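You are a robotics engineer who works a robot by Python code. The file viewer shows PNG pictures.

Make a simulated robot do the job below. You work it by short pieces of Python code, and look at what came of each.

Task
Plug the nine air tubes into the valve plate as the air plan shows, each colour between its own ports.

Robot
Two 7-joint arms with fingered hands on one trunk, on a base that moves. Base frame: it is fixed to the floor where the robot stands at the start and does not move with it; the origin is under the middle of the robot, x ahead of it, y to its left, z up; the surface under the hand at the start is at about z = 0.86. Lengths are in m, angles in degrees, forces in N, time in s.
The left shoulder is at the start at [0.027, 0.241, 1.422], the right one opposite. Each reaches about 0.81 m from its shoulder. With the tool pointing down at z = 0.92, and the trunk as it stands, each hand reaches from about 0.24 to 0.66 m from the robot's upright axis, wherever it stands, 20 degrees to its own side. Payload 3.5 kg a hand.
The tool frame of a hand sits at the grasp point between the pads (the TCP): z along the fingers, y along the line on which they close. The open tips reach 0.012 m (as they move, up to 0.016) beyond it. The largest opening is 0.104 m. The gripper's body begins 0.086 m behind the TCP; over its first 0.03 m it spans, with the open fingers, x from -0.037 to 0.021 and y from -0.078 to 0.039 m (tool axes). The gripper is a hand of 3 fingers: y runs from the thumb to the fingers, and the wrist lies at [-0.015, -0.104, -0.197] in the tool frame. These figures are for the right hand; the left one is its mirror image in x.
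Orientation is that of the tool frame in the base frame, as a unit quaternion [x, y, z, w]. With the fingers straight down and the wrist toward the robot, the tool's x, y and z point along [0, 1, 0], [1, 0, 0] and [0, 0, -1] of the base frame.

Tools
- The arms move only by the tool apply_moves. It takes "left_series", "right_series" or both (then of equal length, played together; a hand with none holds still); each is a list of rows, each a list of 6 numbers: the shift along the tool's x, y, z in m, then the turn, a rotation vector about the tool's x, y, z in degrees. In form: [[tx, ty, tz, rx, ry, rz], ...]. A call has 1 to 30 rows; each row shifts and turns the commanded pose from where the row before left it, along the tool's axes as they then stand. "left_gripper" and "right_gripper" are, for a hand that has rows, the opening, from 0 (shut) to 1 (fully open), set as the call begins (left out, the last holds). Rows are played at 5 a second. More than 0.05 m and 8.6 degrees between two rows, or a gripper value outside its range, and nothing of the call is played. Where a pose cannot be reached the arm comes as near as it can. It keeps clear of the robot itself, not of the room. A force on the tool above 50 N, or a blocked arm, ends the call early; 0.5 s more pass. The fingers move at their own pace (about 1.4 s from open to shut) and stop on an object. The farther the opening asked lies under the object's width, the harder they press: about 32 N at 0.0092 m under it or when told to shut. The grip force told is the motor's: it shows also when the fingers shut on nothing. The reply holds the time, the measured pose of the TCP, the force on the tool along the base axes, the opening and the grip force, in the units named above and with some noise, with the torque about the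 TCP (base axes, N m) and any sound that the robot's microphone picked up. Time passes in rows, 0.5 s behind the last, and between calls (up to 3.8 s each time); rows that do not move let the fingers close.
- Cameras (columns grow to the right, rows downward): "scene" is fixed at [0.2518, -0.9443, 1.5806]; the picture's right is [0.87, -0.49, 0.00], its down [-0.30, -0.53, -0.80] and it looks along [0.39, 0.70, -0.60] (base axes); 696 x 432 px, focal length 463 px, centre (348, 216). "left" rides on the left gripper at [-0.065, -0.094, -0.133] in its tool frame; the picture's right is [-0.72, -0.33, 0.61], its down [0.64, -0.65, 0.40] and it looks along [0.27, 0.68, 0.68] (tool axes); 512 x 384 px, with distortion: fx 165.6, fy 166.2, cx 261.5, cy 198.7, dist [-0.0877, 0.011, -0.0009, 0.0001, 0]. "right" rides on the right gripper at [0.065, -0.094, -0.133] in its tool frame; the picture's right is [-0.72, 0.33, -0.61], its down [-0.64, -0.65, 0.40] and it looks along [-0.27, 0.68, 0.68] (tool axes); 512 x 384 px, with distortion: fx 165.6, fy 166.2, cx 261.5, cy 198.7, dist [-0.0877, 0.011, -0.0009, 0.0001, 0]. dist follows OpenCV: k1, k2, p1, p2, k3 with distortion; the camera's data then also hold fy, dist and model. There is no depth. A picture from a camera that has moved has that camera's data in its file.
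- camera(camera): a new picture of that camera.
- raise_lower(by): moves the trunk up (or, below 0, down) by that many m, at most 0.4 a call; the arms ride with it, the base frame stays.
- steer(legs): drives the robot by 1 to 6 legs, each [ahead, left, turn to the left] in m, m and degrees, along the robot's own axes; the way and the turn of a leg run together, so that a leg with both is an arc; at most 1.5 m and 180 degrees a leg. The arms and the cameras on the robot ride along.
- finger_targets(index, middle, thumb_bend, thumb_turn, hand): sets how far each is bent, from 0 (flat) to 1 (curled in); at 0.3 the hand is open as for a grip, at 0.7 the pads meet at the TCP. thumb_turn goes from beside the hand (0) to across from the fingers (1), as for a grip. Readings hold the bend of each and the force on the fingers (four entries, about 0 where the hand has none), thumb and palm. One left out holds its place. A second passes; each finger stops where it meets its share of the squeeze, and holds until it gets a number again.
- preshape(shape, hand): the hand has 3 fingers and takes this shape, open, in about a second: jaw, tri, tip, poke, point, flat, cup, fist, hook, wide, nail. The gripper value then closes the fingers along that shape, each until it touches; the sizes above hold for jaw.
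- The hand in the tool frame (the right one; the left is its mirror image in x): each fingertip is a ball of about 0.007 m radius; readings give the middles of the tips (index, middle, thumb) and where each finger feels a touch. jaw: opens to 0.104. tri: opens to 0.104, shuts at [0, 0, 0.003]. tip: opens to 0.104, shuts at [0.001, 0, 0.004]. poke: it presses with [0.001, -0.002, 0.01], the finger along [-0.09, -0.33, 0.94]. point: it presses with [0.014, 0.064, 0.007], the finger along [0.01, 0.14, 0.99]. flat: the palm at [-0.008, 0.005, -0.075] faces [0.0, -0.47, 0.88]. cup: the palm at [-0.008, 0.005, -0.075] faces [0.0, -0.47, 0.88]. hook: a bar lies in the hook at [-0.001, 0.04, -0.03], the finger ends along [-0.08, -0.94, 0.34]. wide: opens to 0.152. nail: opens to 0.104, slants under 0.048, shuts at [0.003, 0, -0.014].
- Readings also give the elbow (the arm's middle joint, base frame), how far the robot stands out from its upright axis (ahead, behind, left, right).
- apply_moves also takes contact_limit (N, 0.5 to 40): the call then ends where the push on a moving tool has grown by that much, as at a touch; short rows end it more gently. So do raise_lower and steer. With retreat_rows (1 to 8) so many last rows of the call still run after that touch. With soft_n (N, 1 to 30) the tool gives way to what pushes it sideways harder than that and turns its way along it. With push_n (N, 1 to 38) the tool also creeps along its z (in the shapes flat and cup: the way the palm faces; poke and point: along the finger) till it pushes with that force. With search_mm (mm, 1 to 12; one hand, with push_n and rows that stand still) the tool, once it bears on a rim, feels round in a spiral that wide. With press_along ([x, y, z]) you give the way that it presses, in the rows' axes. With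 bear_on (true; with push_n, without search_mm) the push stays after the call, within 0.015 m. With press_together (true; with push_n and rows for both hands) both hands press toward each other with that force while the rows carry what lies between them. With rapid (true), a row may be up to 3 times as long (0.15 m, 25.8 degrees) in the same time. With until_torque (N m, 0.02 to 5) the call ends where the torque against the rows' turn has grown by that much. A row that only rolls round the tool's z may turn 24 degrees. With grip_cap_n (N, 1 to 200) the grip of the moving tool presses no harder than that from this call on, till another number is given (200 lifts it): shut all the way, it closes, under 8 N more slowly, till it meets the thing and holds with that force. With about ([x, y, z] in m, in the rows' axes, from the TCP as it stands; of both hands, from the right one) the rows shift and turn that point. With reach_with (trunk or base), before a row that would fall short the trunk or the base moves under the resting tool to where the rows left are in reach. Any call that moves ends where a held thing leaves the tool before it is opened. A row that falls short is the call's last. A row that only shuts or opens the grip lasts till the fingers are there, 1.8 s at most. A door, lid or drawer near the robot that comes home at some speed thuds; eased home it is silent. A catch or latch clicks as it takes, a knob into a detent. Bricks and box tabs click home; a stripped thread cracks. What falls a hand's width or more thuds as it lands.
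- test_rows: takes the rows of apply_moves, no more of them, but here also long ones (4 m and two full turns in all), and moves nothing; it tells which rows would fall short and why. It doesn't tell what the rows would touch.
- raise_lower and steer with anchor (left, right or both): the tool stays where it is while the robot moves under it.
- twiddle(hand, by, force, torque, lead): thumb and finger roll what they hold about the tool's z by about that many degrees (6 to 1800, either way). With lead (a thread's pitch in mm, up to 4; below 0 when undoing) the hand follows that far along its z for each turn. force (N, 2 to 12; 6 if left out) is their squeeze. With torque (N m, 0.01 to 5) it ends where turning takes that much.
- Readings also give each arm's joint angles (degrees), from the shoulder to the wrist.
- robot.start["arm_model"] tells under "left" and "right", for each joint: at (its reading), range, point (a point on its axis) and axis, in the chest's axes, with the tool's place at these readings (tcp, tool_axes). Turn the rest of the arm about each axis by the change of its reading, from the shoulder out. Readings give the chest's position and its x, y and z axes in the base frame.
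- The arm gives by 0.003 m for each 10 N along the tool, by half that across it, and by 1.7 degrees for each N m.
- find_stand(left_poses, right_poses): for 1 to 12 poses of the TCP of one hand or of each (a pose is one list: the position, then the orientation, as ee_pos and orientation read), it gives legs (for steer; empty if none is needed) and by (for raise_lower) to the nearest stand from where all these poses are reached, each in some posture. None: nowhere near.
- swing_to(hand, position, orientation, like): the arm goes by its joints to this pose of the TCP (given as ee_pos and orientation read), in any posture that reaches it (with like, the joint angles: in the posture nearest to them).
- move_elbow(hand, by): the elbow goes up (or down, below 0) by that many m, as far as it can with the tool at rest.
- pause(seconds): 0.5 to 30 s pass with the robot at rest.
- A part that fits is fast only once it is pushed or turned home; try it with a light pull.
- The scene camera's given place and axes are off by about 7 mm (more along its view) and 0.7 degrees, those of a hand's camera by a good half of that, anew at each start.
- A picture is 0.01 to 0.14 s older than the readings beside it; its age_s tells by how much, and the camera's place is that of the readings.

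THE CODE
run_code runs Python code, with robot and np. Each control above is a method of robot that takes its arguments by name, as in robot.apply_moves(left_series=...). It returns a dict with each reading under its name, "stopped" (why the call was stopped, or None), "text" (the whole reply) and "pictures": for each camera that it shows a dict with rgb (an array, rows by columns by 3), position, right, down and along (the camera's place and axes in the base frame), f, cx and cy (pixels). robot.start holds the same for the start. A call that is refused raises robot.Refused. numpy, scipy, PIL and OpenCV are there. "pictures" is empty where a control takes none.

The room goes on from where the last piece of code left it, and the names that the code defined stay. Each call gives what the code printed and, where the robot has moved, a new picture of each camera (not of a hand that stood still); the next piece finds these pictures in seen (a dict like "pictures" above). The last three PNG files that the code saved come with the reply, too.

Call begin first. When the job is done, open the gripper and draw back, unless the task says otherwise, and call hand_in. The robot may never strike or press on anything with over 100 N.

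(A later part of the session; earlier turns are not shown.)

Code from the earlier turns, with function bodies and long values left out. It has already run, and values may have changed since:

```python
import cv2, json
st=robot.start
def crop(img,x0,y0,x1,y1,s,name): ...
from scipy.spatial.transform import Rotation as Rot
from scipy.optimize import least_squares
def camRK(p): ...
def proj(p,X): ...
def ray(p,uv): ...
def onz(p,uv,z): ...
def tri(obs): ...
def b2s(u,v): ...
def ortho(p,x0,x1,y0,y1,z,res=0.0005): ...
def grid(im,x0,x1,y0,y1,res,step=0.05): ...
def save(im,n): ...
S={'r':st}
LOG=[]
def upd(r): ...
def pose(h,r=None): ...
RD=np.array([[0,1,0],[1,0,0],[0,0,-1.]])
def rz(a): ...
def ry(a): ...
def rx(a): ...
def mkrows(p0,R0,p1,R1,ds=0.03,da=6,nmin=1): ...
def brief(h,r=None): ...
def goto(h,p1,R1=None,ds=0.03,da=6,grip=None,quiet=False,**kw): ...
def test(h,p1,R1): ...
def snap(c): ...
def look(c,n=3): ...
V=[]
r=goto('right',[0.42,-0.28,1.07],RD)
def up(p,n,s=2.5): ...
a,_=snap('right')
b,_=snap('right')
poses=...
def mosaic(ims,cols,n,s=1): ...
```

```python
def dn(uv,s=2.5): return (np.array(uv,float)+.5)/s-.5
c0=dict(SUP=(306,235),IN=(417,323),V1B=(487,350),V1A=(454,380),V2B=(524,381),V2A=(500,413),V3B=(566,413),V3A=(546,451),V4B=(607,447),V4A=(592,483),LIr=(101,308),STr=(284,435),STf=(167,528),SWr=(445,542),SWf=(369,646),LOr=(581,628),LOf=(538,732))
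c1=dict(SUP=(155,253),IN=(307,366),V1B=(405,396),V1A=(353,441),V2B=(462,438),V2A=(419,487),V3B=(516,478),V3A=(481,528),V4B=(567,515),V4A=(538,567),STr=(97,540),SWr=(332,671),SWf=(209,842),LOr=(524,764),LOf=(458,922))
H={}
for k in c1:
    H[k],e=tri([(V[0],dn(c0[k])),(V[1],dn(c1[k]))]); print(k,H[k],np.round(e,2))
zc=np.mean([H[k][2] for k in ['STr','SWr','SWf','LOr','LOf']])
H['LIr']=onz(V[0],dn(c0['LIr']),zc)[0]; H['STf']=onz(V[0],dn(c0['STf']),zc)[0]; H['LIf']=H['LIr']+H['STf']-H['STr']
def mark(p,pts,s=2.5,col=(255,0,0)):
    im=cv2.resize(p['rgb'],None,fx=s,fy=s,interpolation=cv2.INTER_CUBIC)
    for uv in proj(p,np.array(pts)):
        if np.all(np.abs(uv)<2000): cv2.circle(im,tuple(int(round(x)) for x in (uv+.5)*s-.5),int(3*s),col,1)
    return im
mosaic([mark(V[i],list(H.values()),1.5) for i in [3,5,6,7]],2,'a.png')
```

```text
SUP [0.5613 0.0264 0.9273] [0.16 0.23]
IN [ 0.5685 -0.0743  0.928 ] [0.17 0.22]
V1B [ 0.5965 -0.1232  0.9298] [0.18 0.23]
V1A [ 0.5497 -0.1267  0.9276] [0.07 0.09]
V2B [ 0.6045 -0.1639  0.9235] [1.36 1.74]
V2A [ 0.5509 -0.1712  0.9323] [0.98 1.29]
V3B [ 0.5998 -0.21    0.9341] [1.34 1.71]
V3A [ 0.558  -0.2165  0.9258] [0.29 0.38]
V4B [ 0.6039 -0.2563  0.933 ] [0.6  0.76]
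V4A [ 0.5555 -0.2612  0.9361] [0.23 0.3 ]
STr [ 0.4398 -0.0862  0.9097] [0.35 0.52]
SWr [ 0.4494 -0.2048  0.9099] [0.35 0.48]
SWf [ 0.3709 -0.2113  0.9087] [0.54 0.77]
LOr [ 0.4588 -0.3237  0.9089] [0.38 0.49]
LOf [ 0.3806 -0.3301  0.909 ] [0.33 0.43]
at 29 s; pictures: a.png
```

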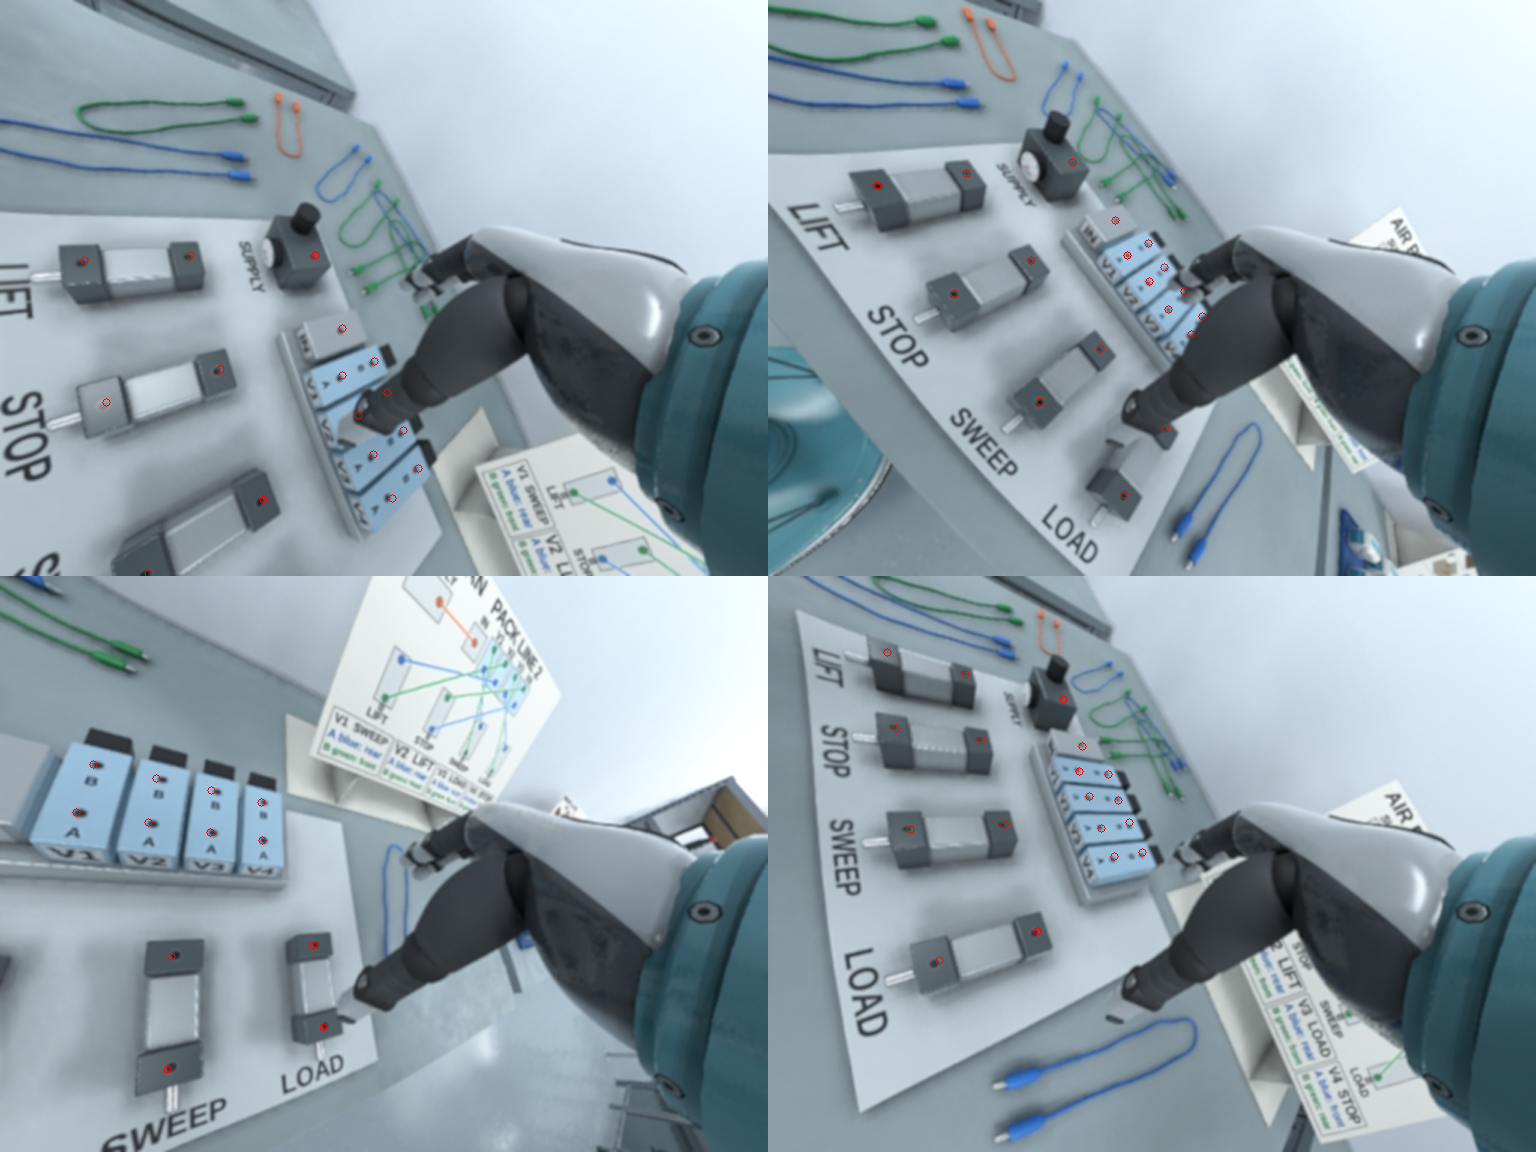

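```python
goto('right',[0.42,-0.40,1.12],RD)
VL=[]
poses=[([0.45,0.15,1.06],RD),([0.45,0.03,1.05],RD),([0.52,-0.02,1.05],RD),([0.45,0.0,1.05],rz(-40)@RD),([0.46,-0.05,1.05],rz(-20)@RD),([0.5,0.10,1.05],rz(-50)@RD),([0.50,0.05,1.05],rz(20)@RD),([0.48,0.05,1.05],ry(-25)@RD),([0.45,0.05,1.05],ry(15)@RD),([0.48,0.05,1.05],rx(25)@RD),([0.62,0.18,1.04],ry(-20)@RD),([0.62,0.32,1.03],ry(-20)@RD),([0.55,0.48,1.03],RD),([0.42,0.40,1.05],RD)]
for p_,R_ in poses:
    t=test('left',p_,R_)
    if not t.startswith('every'): print('skip',p_,t); continue
    goto('left',p_,R_); upd(robot.pause(seconds=0.6)); VL.append(look('left'))
mosaic([v['rgb'] for v in VL],4,'a.png',0.8)
```

```text
goto right p=[ 0.4199 -0.3981  1.1195] F=[0.3, 0.5, -0.6] w=0.1037 g=0.0 q=[0.5, 61.9, -1.6, 116.9, 47.9, -66.9, 26.4] stop=None err 2.0mm 0.0deg
goto left p=[0.4505 0.1475 1.0604] F=[-0.4, 0.1, 0.8] w=0.1036 g=0.1 q=[16.9, 14.4, -27.4, 113.3, 2.2, -88.0, 30.6] stop=None err 2.6mm 0.1deg
goto left p=[0.4465 0.0332 1.0497] F=[-0.1, -0.4, 0.4] w=0.1036 g=0.1 q=[28.9, 8.2, -49.7, 102.4, -1.9, -90.3, 50.1] stop=None err 4.8mm 0.1deg
goto left p=[ 0.5225 -0.0219  1.0491] F=[-0.2, 0.3, -0.4] w=0.1036 g=0.1 q=[42.5, -2.7, -52.3, 75.2, 1.9, -80.1, 51.9] stop=None err 3.3mm 0.1deg
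goto left p=[0.4497 0.0002 1.0515] F=[-0.2, -0.7, -0.3] w=0.1036 g=0.0 q=[38.5, 16.4, -56.0, 97.5, 28.4, -69.4, 18.7] stop=None err 1.5mm 0.7deg
goto left p=[ 0.4604 -0.0501  1.0502] F=[0.4, 0.0, -0.4] w=0.1036 g=0.1 q=[37.8, 2.6, -56.5, 89.5, 9.4, -78.5, 39.2] stop=None err 0.5mm 0.3deg
goto left p=[0.4996 0.1007 1.0505] F=[0.0, 0.5, 0.1] w=0.1036 g=0.0 q=[42.2, 28.0, -49.8, 88.8, 53.0, -61.2, -9.1] stop=None err 0.9mm 0.3deg
goto left p=[0.5004 0.0488 1.0493] F=[-0.4, -0.1, -0.1] w=0.1036 g=0.0 q=[36.8, 3.0, -49.4, 86.4, -5.2, -93.5, 65.8] stop=None err 1.4mm 0.3deg
goto left p=[0.4787 0.0493 1.0499] F=[0.0, -0.3, -0.2] w=0.1036 g=0.1 q=[27.0, 17.8, -62.3, 103.7, -25.2, -73.0, 68.7] stop=None err 1.5mm 0.3deg
goto left p=[0.451  0.0515 1.0496] F=[-0.5, -0.8, 0.4] w=0.1036 g=0.0 q=[38.6, 10.3, -49.2, 93.4, 18.6, -95.5, 49.2] stop=None err 1.8mm 0.2deg
goto left p=[0.4793 0.0498 1.0512] F=[-0.1, 0.1, 0.2] w=0.1036 g=0.1 q=[46.0, 2.9, -67.7, 82.8, -1.8, -100.1, 50.9] stop=None err 1.4mm 0.1deg
goto left p=[0.6204 0.1816 1.0405] F=[0.1, -0.1, -0.1] w=0.1036 g=0.0 q=[42.2, 26.0, -54.7, 77.5, 1.6, -47.5, 57.5] stop=None err 1.7mm 0.3deg
goto left p=[0.6206 0.323  1.0306] F=[-0.3, 0.1, -0.5] w=0.1036 g=0.0 q=[42.1, 41.2, -54.8, 72.6, 16.0, -30.7, 49.9] stop=None err 3.1mm 0.3deg
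goto left p=[0.5484 0.479  1.0295] F=[0.1, 0.5, -0.7] w=0.1036 g=0.0 q=[54.2, 57.8, -68.9, 62.7, 74.8, -34.6, 5.3] stop=None err 2.0mm 0.4deg
goto left p=[0.4191 0.3972 1.0496] F=[0.1, -1.1, 0.1] w=0.1036 g=0.2 q=[40.3, 78.7, -67.6, 110.5, 39.7, -40.0, 53.0] stop=None err 3.0mm 0.2deg
at 63 s; pictures: scene, right, left, a.png
```

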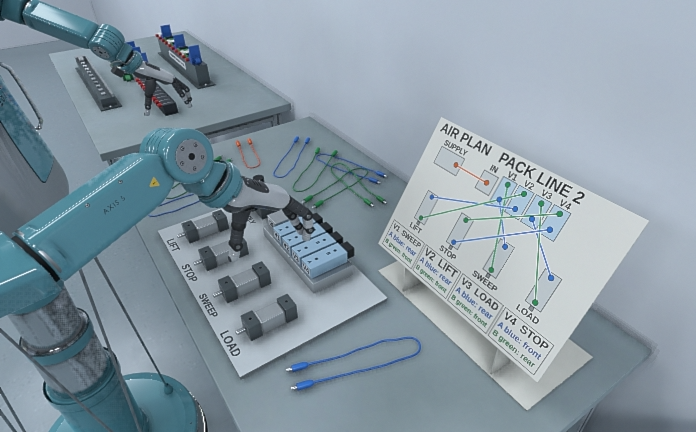

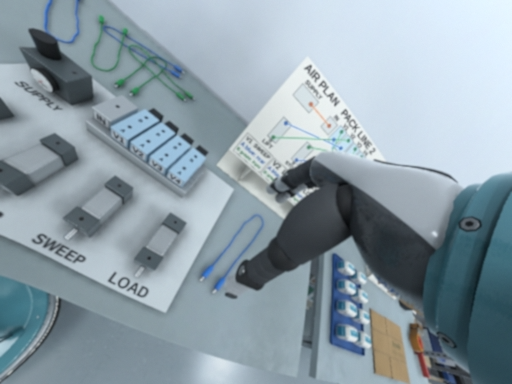

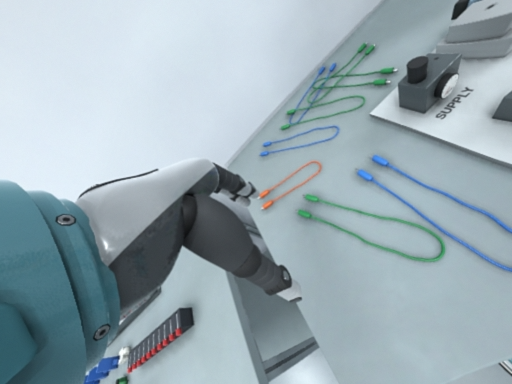

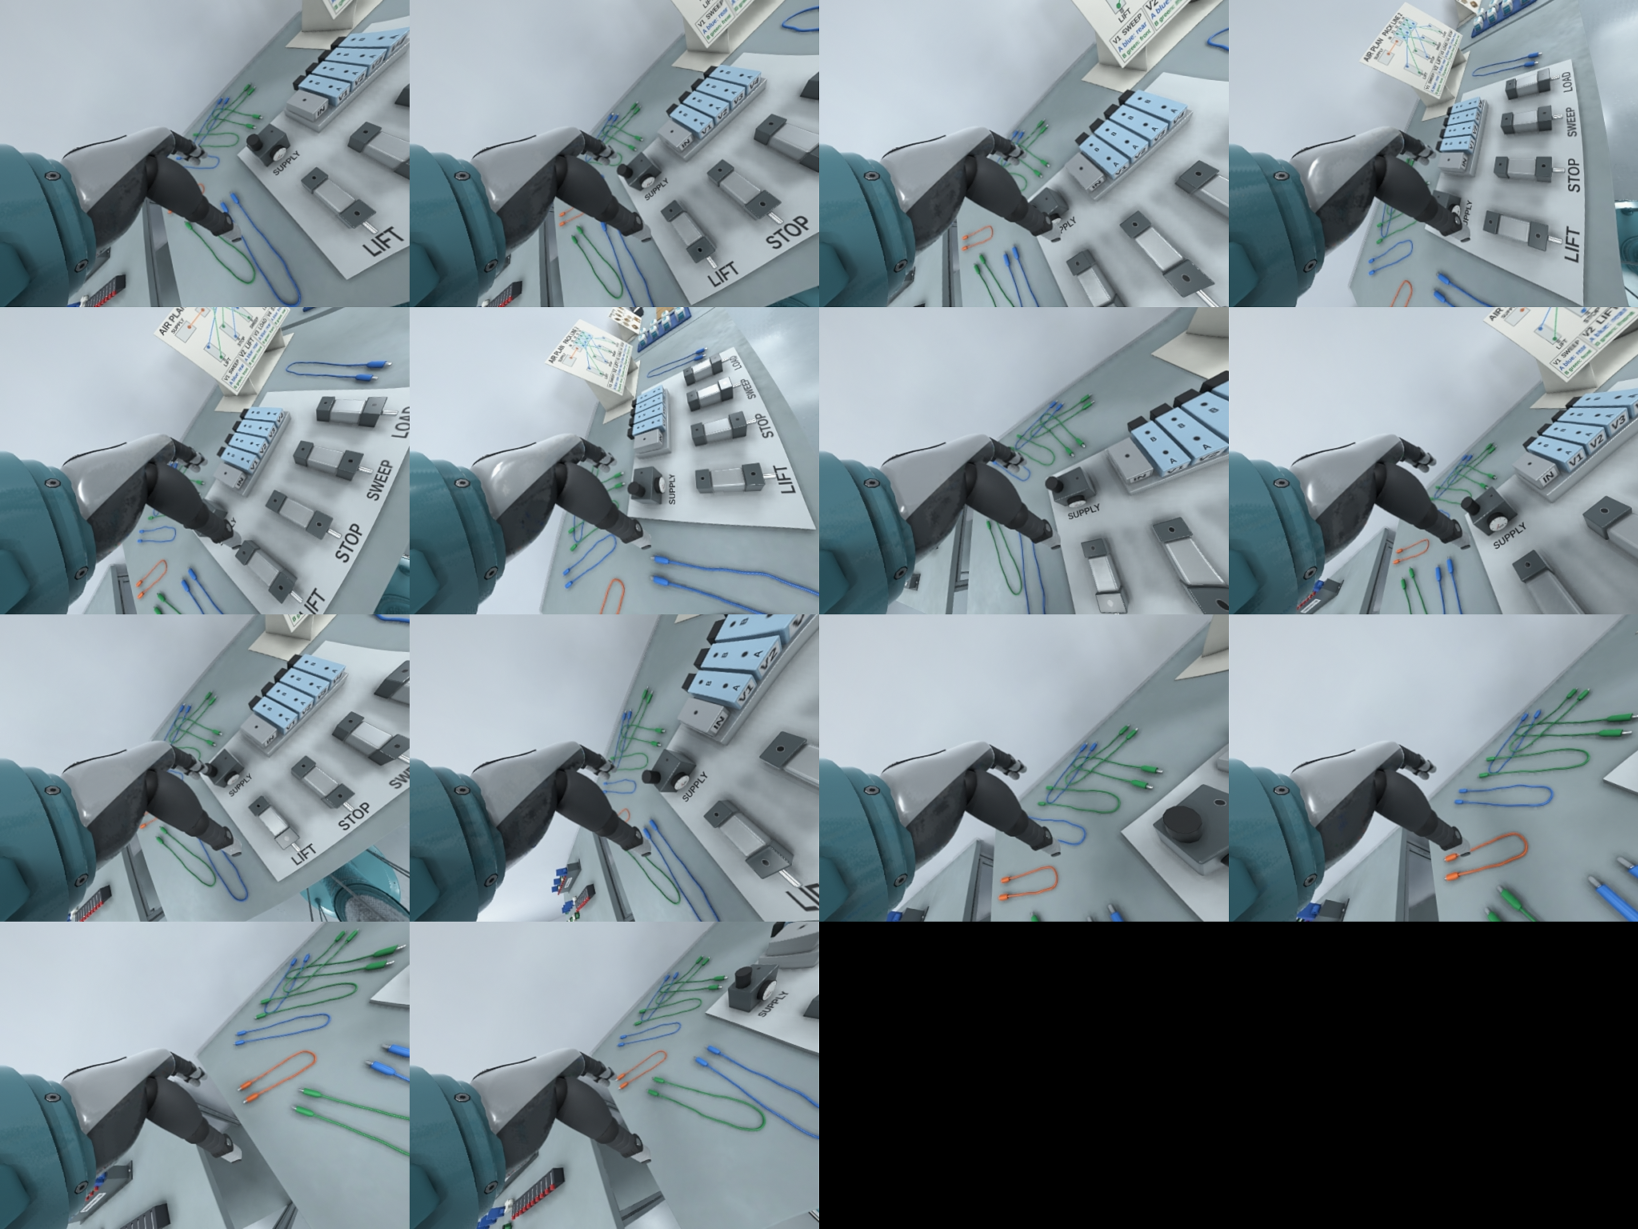

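```python
from scipy import ndimage as ndi
CAL={'left':np.zeros(6),'right':np.zeros(6),'scene':np.zeros(6)}
def fix(p,c=None):
    c=CAL[p['cam']] if c is None else c
    R,t,K,d=camRK(p)
    R2=R@Rot.from_rotvec(c[3:]).as_matrix()
    q=dict(p); q['position']=t+R@c[:3]; q['right'],q['down'],q['along']=R2.T; q['fixed']=True
    return q
def handmask(h):
    m=np.zeros((384,512),np.uint8)
    if h=='right': poly=[(262,190),(275,172),(318,148),(375,155),(450,168),(470,178),(512,168),(512,384),(470,384),(420,325),(415,295),(380,285),(350,240),(295,272),(260,293),(228,303),(220,280),(240,255),(265,243),(280,215),(280,205)]
    else: poly=[(262,190),(245,175),(210,155),(150,162),(75,190),(0,175),(0,384),(90,384),(125,310),(165,280),(185,250),(235,277),(270,298),(305,305),(303,280),(280,260),(255,240),(240,215),(255,210)]
    cv2.fillPoly(m,[np.array(poly,np.int32)],1); return cv2.dilate(m,np.ones((9,9),np.uint8))
HM={h:handmask(h) for h in['left','right']}
def findhole(p,X,win=0.006):
    uv=proj(p,X)[0]; hh,ww=p['rgb'].shape[:2]
    R,t,K,d=camRK(p); c=(X-t)@R
    if c[2]<0.02 or (c[0]**2+c[1]**2)>5*c[2]**2: return None
    if not(8<uv[0]<ww-8 and 8<uv[1]<hh-8): return None
    if p['cam'] in HM and HM[p['cam']][int(uv[1]),int(uv[0])]: return None
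    res=0.00025; w=0.014
    pt=ortho(p,X[0]-w,X[0]+w,X[1]-w,X[1]+w,X[2],res).astype(np.float32).mean(2)
    g=np.log(pt+5)
    dog=ndi.gaussian_filter(g,0.004/res)-ndi.gaussian_filter(g,0.0016/res)
    n=pt.shape[0]; ii,jj=np.indices(pt.shape)
    xs=X[0]+w-ii*res; ys=X[1]+w-jj*res
    m=(xs-X[0])**2+(ys-X[1])**2<win**2
    k=np.argmax(np.where(m,dog,-9)); i,j=np.unravel_index(k,dog.shape)
    if (xs[i,j]-X[0])**2+(ys[i,j]-X[1])**2>(win*0.92)**2: return None
    if dog[i,j]<0.04: return None
    mm=((ii-i)**2+(jj-j)**2<(0.003/res)**2)*np.clip(dog-0.6*dog[i,j],0,None)
    Y=np.array([(xs*mm).sum()/mm.sum(),(ys*mm).sum()/mm.sum(),X[2]])
    return proj(p,Y)[0]
scn=look('scene'); 
sc0=dict(st['pictures']['scene']); sc0['cam']='scene'
names=list(H)
sobs={k:np.array(b2s(*v)) for k,v in dict(SUP=(508,260),IN=(582,335),V1B=(659,360),V1A=(588,388),V2B=(697,399),V2A=(626,428),V3B=(738,439),V3A=(664,470),V4B=(780,482),V4A=(706,515),LIr=(316,338),LIf=(195,382),STr=(392,436),STf=(264,486),SWr=(483,550),SWf=(346,610),LOr=(585,685),LOf=(441,755)).items()}
for k in names:
    if k[0]=='V': H[k][2]=0.929
views=V+VL
def BA(win):
    obs=[]
    for vi,p in enumerate(views):
        q=fix(p)
        for k in names:
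            uv=findhole(q,H[k],win)
            if uv is not None: obs.append((vi,names.index(k),uv))
    by={}
    for vi,k,uv in obs: by.setdefault(vi,[]).append((k,uv))
    def f(x):
        c={'left':x[:6],'right':x[6:12],'scene':x[12:18]}; X=x[18:].reshape(-1,3)
        r=[]
        for vi,l in by.items():
            q=fix(views[vi],c[views[vi]['cam']])
            r.append((proj(q,X[[a for a,b in l]])-np.array([b for a,b in l])).ravel())
        q=fix(sc0,c['scene']); r.append((proj(q,X)-np.array([sobs[k] for k in names])).ravel())
        r.append(x[:18]/np.array([.004]*3+[.007]*3+[.004]*3+[.007]*3+[.01]*3+[.012]*3)*0.3)
        return np.concatenate(r)
    x0=np.r_[CAL['left'],CAL['right'],CAL['scene'],np.array([H[k] for k in names]).ravel()]
    s=least_squares(f,x0,loss='soft_l1',f_scale=0.4,x_scale=0.001)
    x=s.x; CAL['left'],CAL['right'],CAL['scene']=x[:6],x[6:12],x[12:18]
    for i,k in enumerate(names): H[k]=x[18+3*i:21+3*i].copy()
    r=f(x); i=0; out=[]
    for vi,l in by.items():
        rr=r[i:i+2*len(l)].reshape(-1,2); i+=2*len(l); out.append((vi,len(l),round(float(np.median(np.linalg.norm(rr,axis=1))),2)))
    print(len(obs),out,'scene',np.abs(r[i:i+36]).mean())
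for w in [0.007,0.005,0.003]: BA(w)
print(CAL)
for k in names: print(k,H[k])
```

```text
213 [(0, 17, 0.46), (1, 15, 0.25), (2, 12, 0.15), (3, 10, 0.95), (4, 9, 0.25), (5, 13, 0.42), (6, 11, 0.31), (7, 16, 0.14), (8, 11, 0.21), (9, 11, 0.35), (10, 11, 0.14), (11, 11, 0.26), (12, 8, 0.3), (13, 7, 0.16), (14, 7, 0.36), (15, 9, 0.32), (16, 7, 0.21), (17, 12, 0.22), (18, 4, 0.36), (19, 1, 8.82), (20, 9, 0.64), (21, 2, 6.72)] scene 0.1509552800366336
298 [(0, 17, 0.5), (1, 15, 0.22), (2, 13, 0.1), (3, 10, 0.98), (4, 11, 0.17), (5, 13, 0.41), (6, 12, 0.34), (7, 18, 0.19), (8, 13, 0.13), (9, 14, 0.23), (10, 13, 0.18), (11, 11, 0.28), (12, 13, 0.52), (13, 15, 0.11), (14, 14, 0.33), (15, 16, 0.3), (16, 16, 0.26), (17, 16, 0.36), (18, 9, 0.36), (19, 12, 0.83), (20, 15, 0.5), (21, 10, 0.53), (22, 1, 1.99), (25, 1, 0.61)] scene 0.11673269665542405
299 [(0, 17, 0.5), (1, 15, 0.22), (2, 13, 0.1), (3, 10, 0.98), (4, 11, 0.17), (5, 13, 0.41), (6, 12, 0.34), (7, 18, 0.19), (8, 13, 0.14), (9, 14, 0.23), (10, 13, 0.18), (11, 11, 0.28), (12, 13, 0.52), (13, 15, 0.11), (14, 14, 0.33), (15, 16, 0.3), (16, 16, 0.26), (17, 17, 0.36), (18, 9, 0.36), (19, 12, 0.83), (20, 15, 0.5), (21, 10, 0.53), (22, 1, 2.01), (25, 1, 0.61)] scene 0.11738423139475647
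{'left': array([-0.0016, -0.0019,  0.0042, -0.0105,  0.007 ,  0.003 ]), 'right': array([-0.0026,  0.0034,  0.0055, -0.0083, -0.0025, -0.0052]), 'scene': array([ 0.0064, -0.0063, -0.0154,  0.0052, -0.002 ,  0.0158])}
SUP [0.5588 0.0213 0.9198]
IN [ 0.5664 -0.0785  0.9199]
V1B [ 0.5954 -0.1264  0.9196]
V1A [ 0.5474 -0.1302  0.9198]
V2B [ 0.599  -0.1713  0.9195]
V2A [ 0.5511 -0.1751  0.9197]
V3B [ 0.6026 -0.2162  0.9194]
V3A [ 0.5543 -0.2201  0.9199]
V4B [ 0.6059 -0.2613  0.9195]
V4A [ 0.5579 -0.2651  0.9196]
STr [ 0.4385 -0.0886  0.9002]
SWr [ 0.4478 -0.2084  0.9004]
SWf [ 0.3689 -0.2147  0.9007]
LOr [ 0.4573 -0.3281  0.8999]
LOf [ 0.3784 -0.3345  0.9   ]
LIr [0.4291 0.031  0.9001]
STf [ 0.3596 -0.095   0.9007]
LIf [0.3504 0.0247 0.9002]
at 63 s; pictures: none, as the robot has not moved
```

```python
def ortho2(p,x0,x1,y0,y1,z,res=0.0005,step=0.05):
    q=p if p.get('fixed') else fix(p)
    return grid(ortho(q,x0,x1,y0,y1,z,res),x0,x1,y0,y1,res,step)
a=(0.25,0.95,-0.12,0.55)
save(ortho2(VL[12],*a,0.862,0.0006),'a.png')
save(ortho2(VL[13],*a,0.862,0.0006),'b.png')
save(ortho2(V[1],0.6,0.95,-0.15,0.45,0.862,0.0005),'c.png')
```

```text
at 63 s; pictures: a.png, b.png, c.png
```

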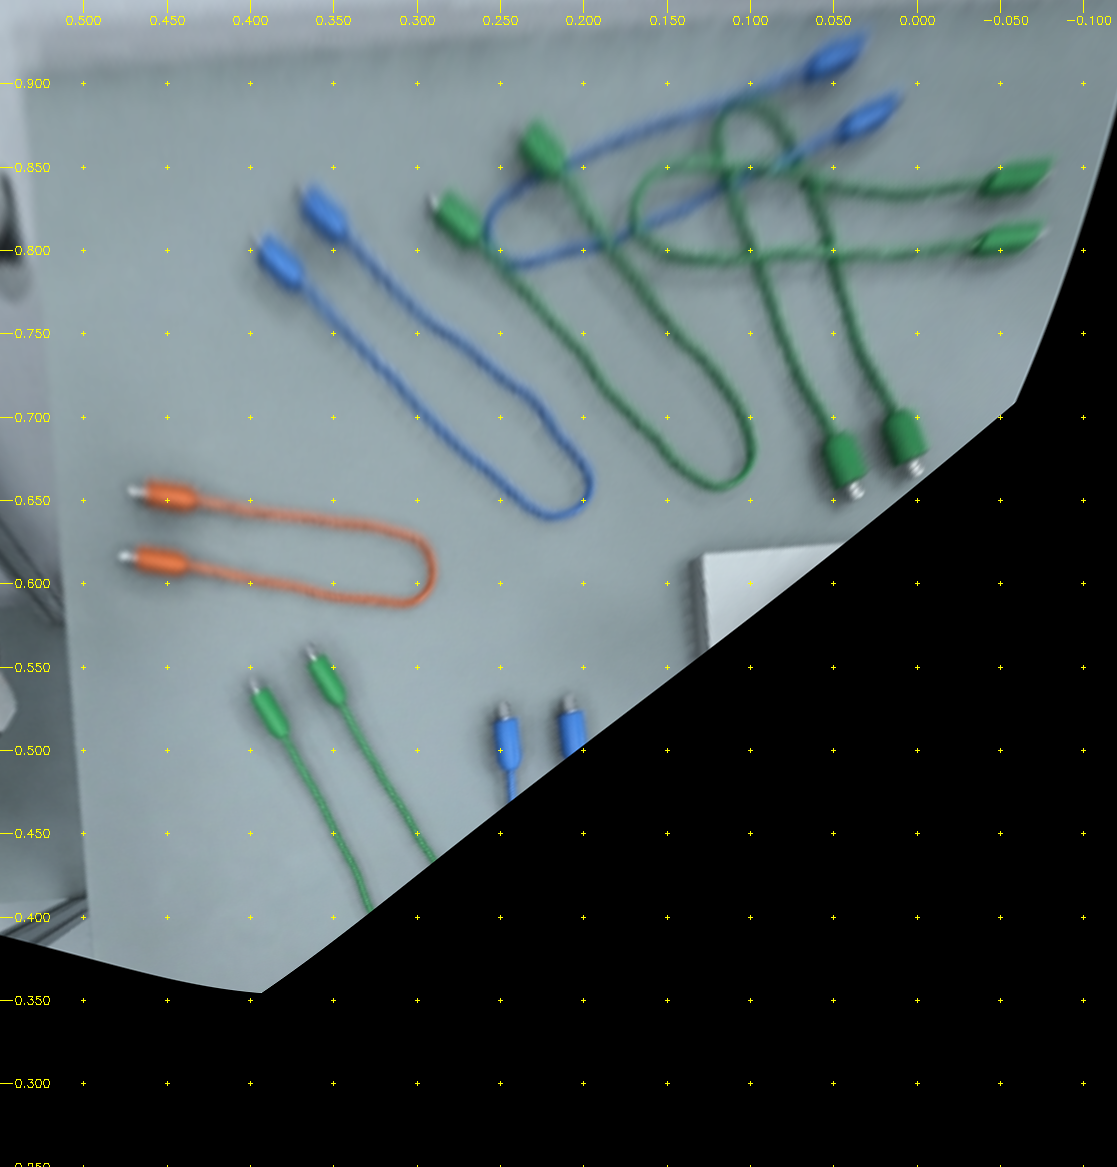

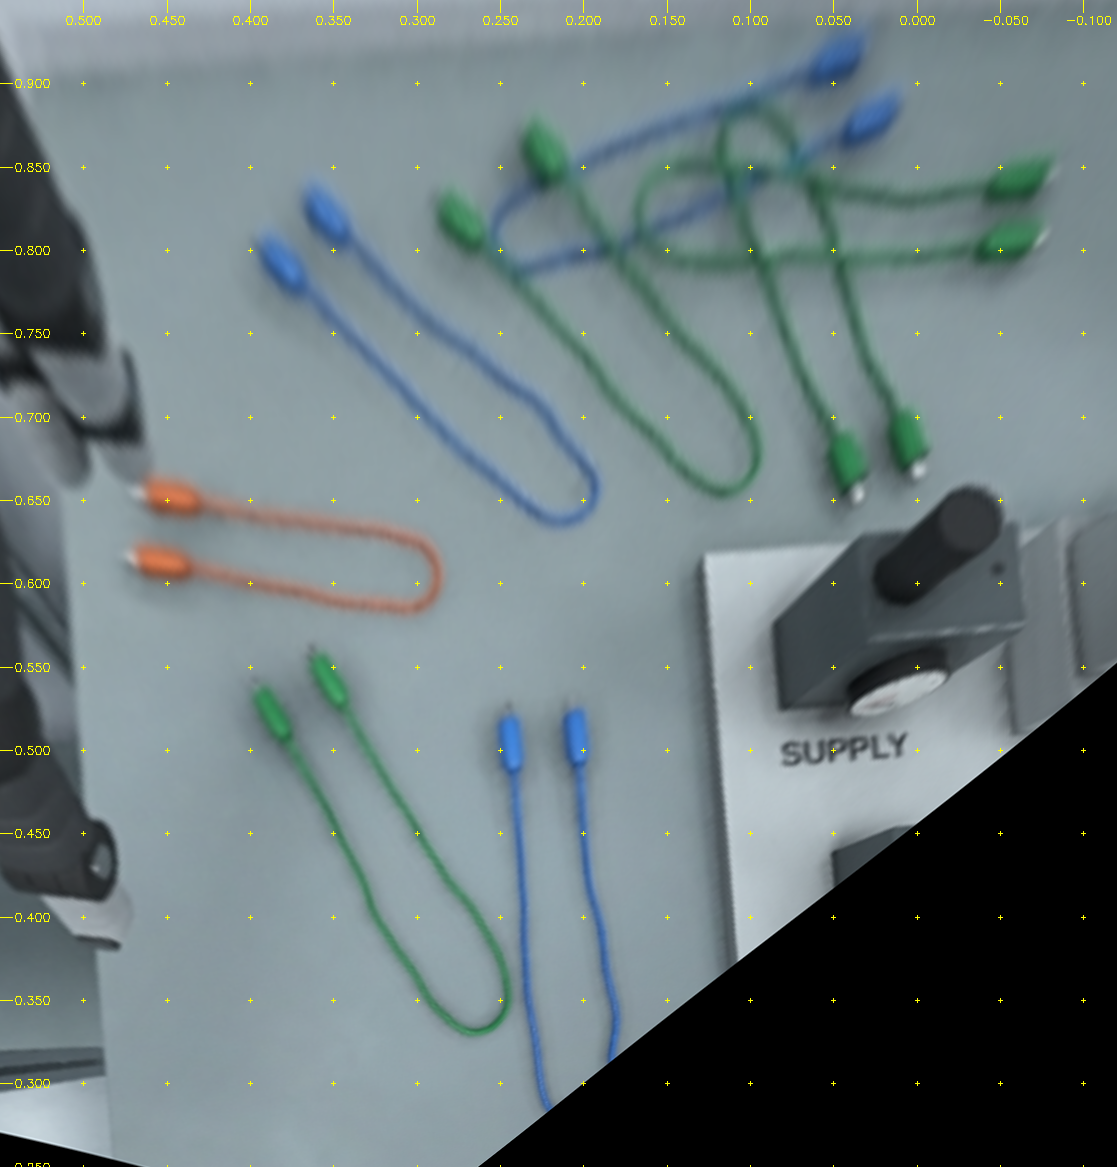

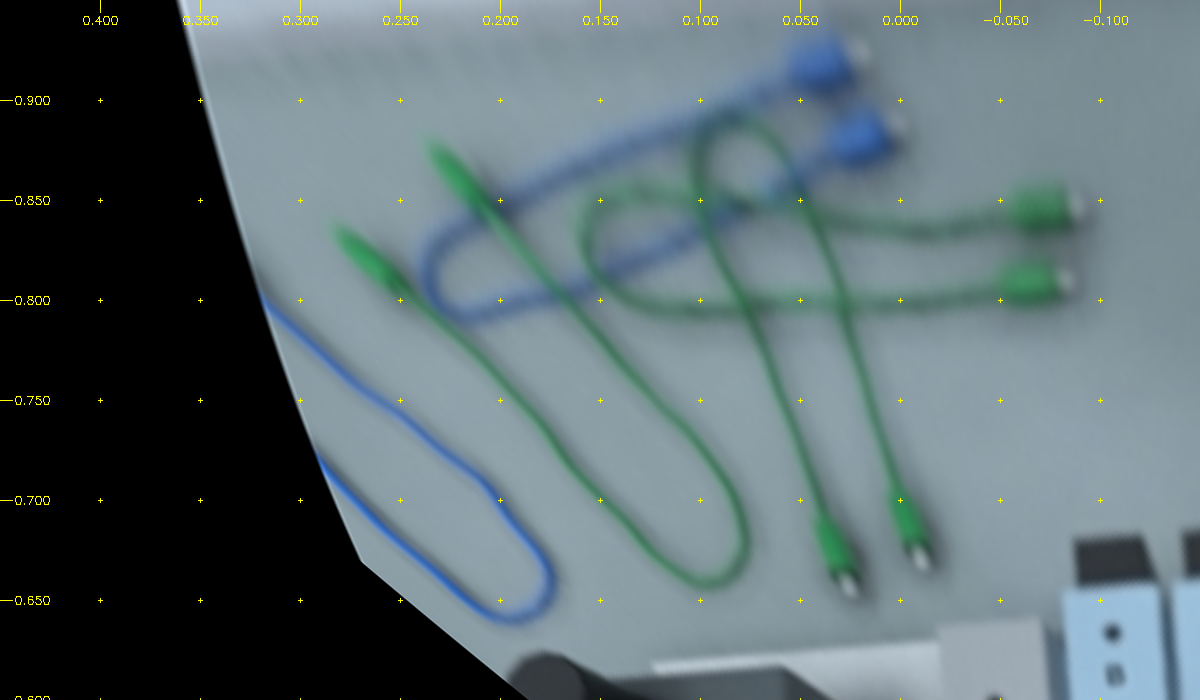

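```python
goto('left',[0.42,0.16,1.12],RD)
goto('right',[0.45,-0.12,1.16],RD)
Z=[[0]*6]
ims=[]
for sh in ['tip','nail','tri']:
    r=upd(robot.preshape(shape=sh,hand='right')); print(sh,r['right_fingertips'],r['right_bend'],r['right_gripper_width'])
    for g in [0.35,0.2,0.11,0.0]:
        r=upd(robot.apply_moves(right_series=Z*3,right_gripper=g,grip_cap_n=200)); print('  ',g,r['right_fingertips'],r['right_bend'],r['right_gripper_width'],r['right_finger_force'])
        if g in(0.11,):
            ims.append(look('right')['rgb']); ims.append(look('left')['rgb'])
mosaic(ims,2,'a.png',1.3)
```

```text
goto left p=[0.4223 0.1599 1.1195] F=[0.3, 0.6, -0.1] w=0.1036 g=0.0 q=[53.0, 44.8, -69.2, 125.7, 29.0, -87.6, 72.0] stop=None err 2.4mm 0.2deg
goto right p=[ 0.45   -0.1184  1.1618] F=[-0.2, -0.3, -0.6] w=0.1037 g=0.0 q=[38.3, 21.1, -40.8, 119.9, 16.6, -105.1, 47.3] stop=None err 2.4mm 0.2deg
tip [[-0.0001, 0.0587, 0.0038], [-0.0092, -0.0038, -0.0427], [0.0004, -0.0589, 0.0018]] [0.31, 0.9, 0.3, 0.97] 0.099
   0.35 [[0.0, 0.0244, 0.004], [-0.0096, -0.0034, -0.0473], [0.0, -0.0258, 0.003]] [0.55, 0.93, 0.56, 1.0] 0.0352 0.1
   0.2 [[0.0, 0.0168, 0.0041], [-0.0096, -0.0034, -0.0473], [0.0005, -0.0172, 0.0024]] [0.62, 0.93, 0.62, 1.0] 0.0202 0.2
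   0.11 [[0.0012, 0.0111, 0.0048], [-0.0096, -0.0034, -0.0473], [-0.0004, -0.0137, 0.0031]] [0.66, 0.93, 0.66, 1.0] 0.0107 0.2
   0.0 [[0.0016, 0.0039, 0.0033], [-0.0089, -0.0043, -0.0536], [-0.0051, -0.0008, 0.0013]] [0.71, 0.97, 0.7, 1.0] 0.0 31.8
nail [[-0.0006, 0.0534, 0.004], [-0.0088, -0.0044, -0.0486], [-0.0005, -0.0516, 0.0044]] [0.34, 0.94, 0.32, 0.98] 0.0949
   0.35 [[0.002, 0.0253, -0.0133], [-0.0085, -0.0042, -0.0474], [0.0011, -0.0258, -0.0156]] [0.67, 0.93, 0.46, 1.0] 0.0365 0.0
   0.2 [[0.0032, 0.0178, -0.0122], [-0.0085, -0.0042, -0.0474], [0.003, -0.018, -0.0148]] [0.72, 0.93, 0.5, 1.0] 0.0207 0.1
   0.11 [[0.0027, 0.0128, -0.0138], [-0.0085, -0.0042, -0.0474], [0.0026, -0.0139, -0.0147]] [0.74, 0.93, 0.5, 1.0] 0.0112 0.0
   0.0 [[0.0043, 0.0028, -0.0144], [-0.0087, -0.0043, -0.0507], [0.0032, -0.0062, -0.0149]] [0.77, 0.96, 0.51, 1.0] 0.0 31.8
tri [[0.0066, 0.0519, 0.005], [-0.0091, 0.0505, 0.0049], [0.0013, -0.0555, 0.0026]] [0.34, 0.36, 0.33, 0.98] 0.0957
   0.35 [[0.0087, 0.0247, 0.0042], [-0.0095, 0.0251, 0.0047], [-0.0002, -0.026, 0.0031]] [0.56, 0.56, 0.55, 1.0] 0.0368 0.0
   0.2 [[0.0088, 0.0172, 0.0034], [-0.0084, 0.0165, 0.0038], [0.0004, -0.0182, 0.0027]] [0.62, 0.62, 0.62, 1.0] 0.0199 0.0
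   0.11 [[0.0079, 0.0115, 0.0028], [-0.0093, 0.0119, 0.0034], [-0.0002, -0.0125, 0.0028]] [0.67, 0.66, 0.65, 1.0] 0.0121 0.0
   0.0 [[0.0097, 0.0019, 0.0028], [-0.0094, 0.0008, 0.0018], [-0.0002, -0.0002, 0.0006]] [0.71, 0.72, 0.74, 1.0] 0.0003 32.3
at 91 s; pictures: scene, right, left, a.png
```

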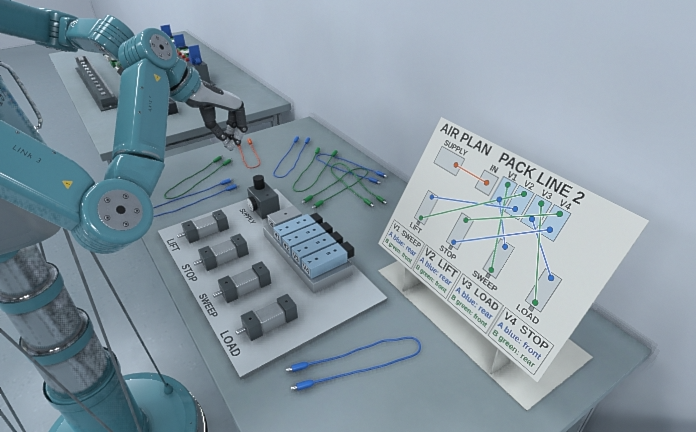

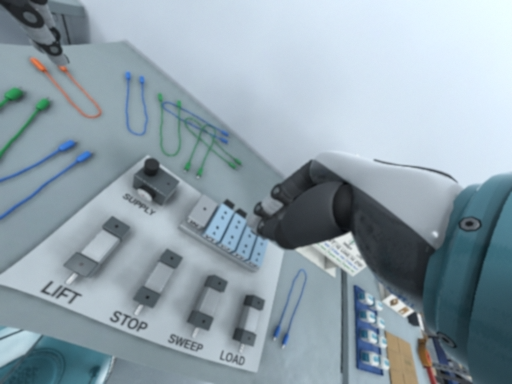

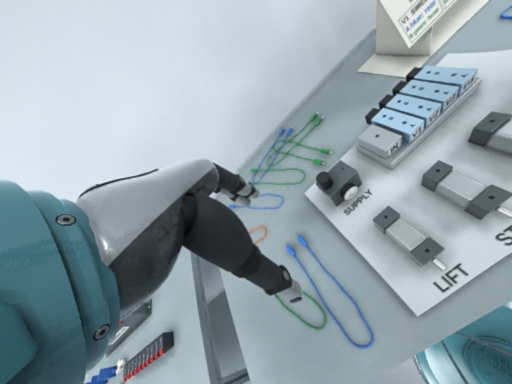

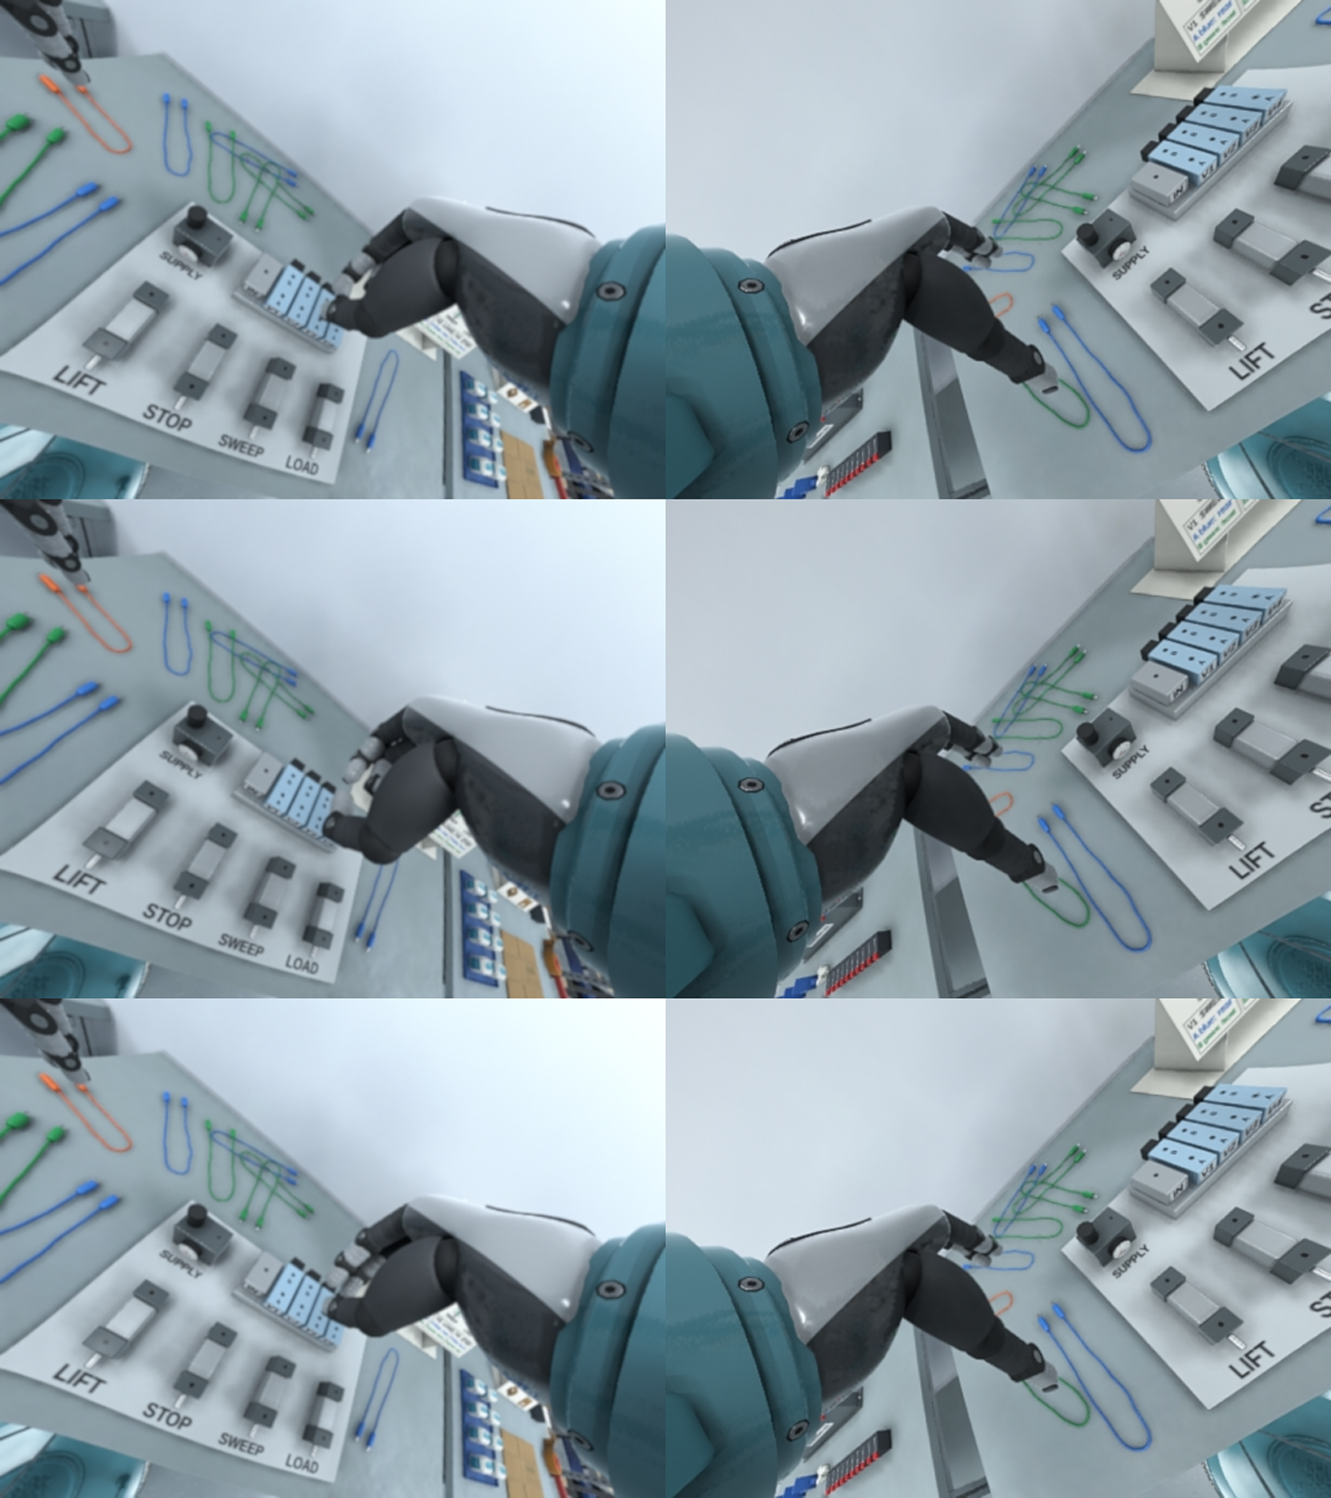

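```python
upd(robot.apply_moves(right_series=Z*3,right_gripper=0.3))
upd(robot.preshape(shape='tip',hand='right'))
upd(robot.apply_moves(right_series=Z*3,right_gripper=0.12))
upd(robot.preshape(shape='tip',hand='left'))
upd(robot.apply_moves(left_series=Z*3,left_gripper=0.3))
Rr=rx(45)@RD
print(Rr)
print(test('right',[0.48,-0.06,1.14],Rr))
goto('right',[0.48,-0.06,1.14],Rr)
goto('left',[0.52,0.12,1.07],RD)
p=look('left'); up(p,'a.png',2.5)
```

```text
[[ 0.      1.      0.    ]
 [ 0.7071  0.      0.7071]
 [ 0.7071  0.     -0.7071]]
every row is in reach
right fingertips at the last pose, as now bent (base frame): [[0.492, -0.057, 1.137], [0.475, -0.1, 1.166], [0.465, -0.058, 1.137]]
goto right p=[ 0.4794 -0.0601  1.1412] F=[-0.4, -0.8, -0.5] w=0.0127 g=0.1 q=[20.0, 18.1, -21.2, 109.5, 39.3, -64.8, 45.5] stop=None err 1.3mm 0.3deg
goto left p=[0.5205 0.1198 1.0705] F=[-0.6, 0.4, -0.1] w=0.0286 g=0.1 q=[56.1, 29.5, -71.6, 95.7, 27.2, -74.8, 64.0] stop=None err 0.7mm 0.6deg
at 103 s; pictures: scene, right, left, a.png
```

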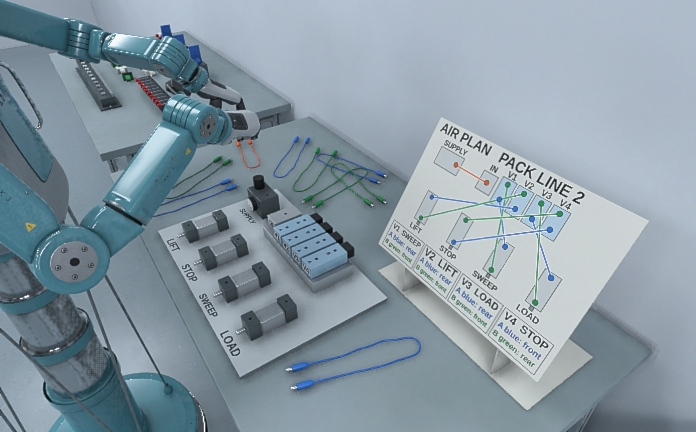

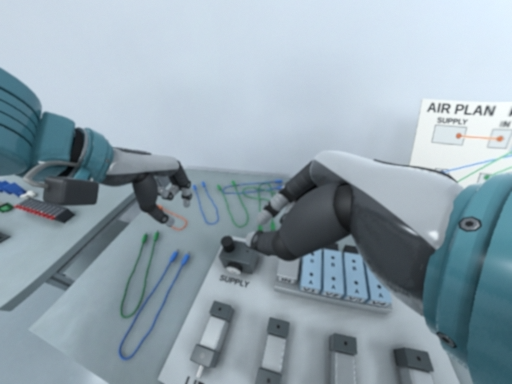

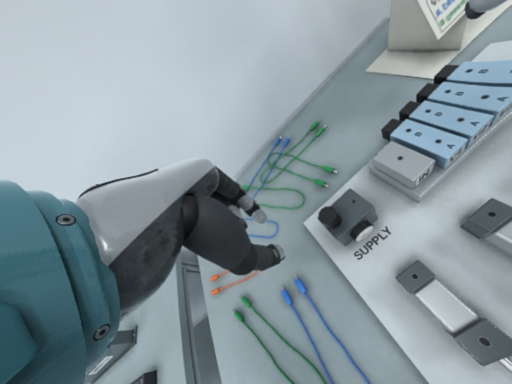

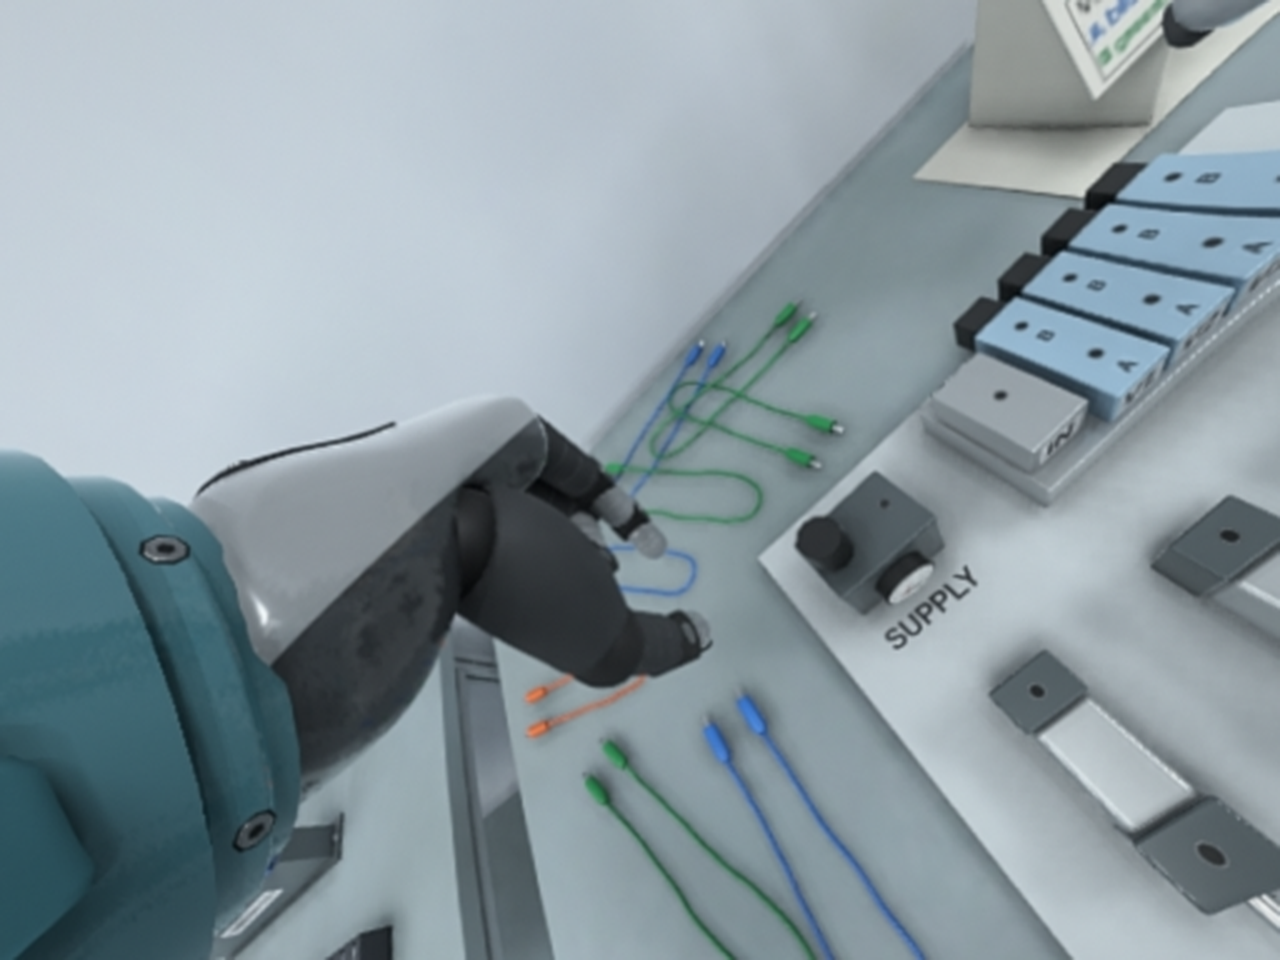

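```python
goto('left',[0.50,0.08,1.06],rx(-45)@RD)
goto('left',[0.50,0.0,1.06],rx(-45)@RD)
p=look('left'); 
def zoom(p,X,n,half=0.06,size=900,upv=(0,0,1),ret=False):
    q=p if p.get('fixed') else fix(p)
    R,t,K,d=camRK(q); X=np.array(X,float)
    z=X-t; D=np.linalg.norm(z); z/=D
    x=np.cross(z,upv); x/=np.linalg.norm(x); y=np.cross(z,x)
    s=(np.arange(size)-(size-1)/2)*2*half/size
    pts=X+s[None,:,None]*x+s[:,None,None]*y
    uv=proj(q,pts.reshape(-1,3)).reshape(size,size,2).astype(np.float32)
    im=cv2.remap(q['rgb'],uv[...,0],uv[...,1],cv2.INTER_CUBIC)
    vp=dict(rgb=im,position=t,right=x,down=y,along=z,f=D*size/(2*half),cx=(size-1)/2,cy=(size-1)/2,fixed=True,cam='virt')
    if n: save(im,n)
    return vp
zoom(p,pose('right')[0]+[0,-0.02,0.02],'a.png',0.08);
```

```text
goto left p=[0.4992 0.0803 1.0603] F=[-0.2, 0.5, 0.5] w=0.0286 g=0.1 q=[38.5, 40.0, -60.9, 95.0, 45.2, -28.7, 66.7] stop=None err 0.9mm 0.4deg
goto left p=[ 0.5011 -0.0006  1.0626] F=[-0.1, 0.7, 0.4] w=0.0286 g=0.1 q=[38.1, 26.8, -59.6, 91.4, 33.3, -36.1, 72.8] stop=None err 2.9mm 0.3deg
at 106 s; pictures: scene, left, a.png
```

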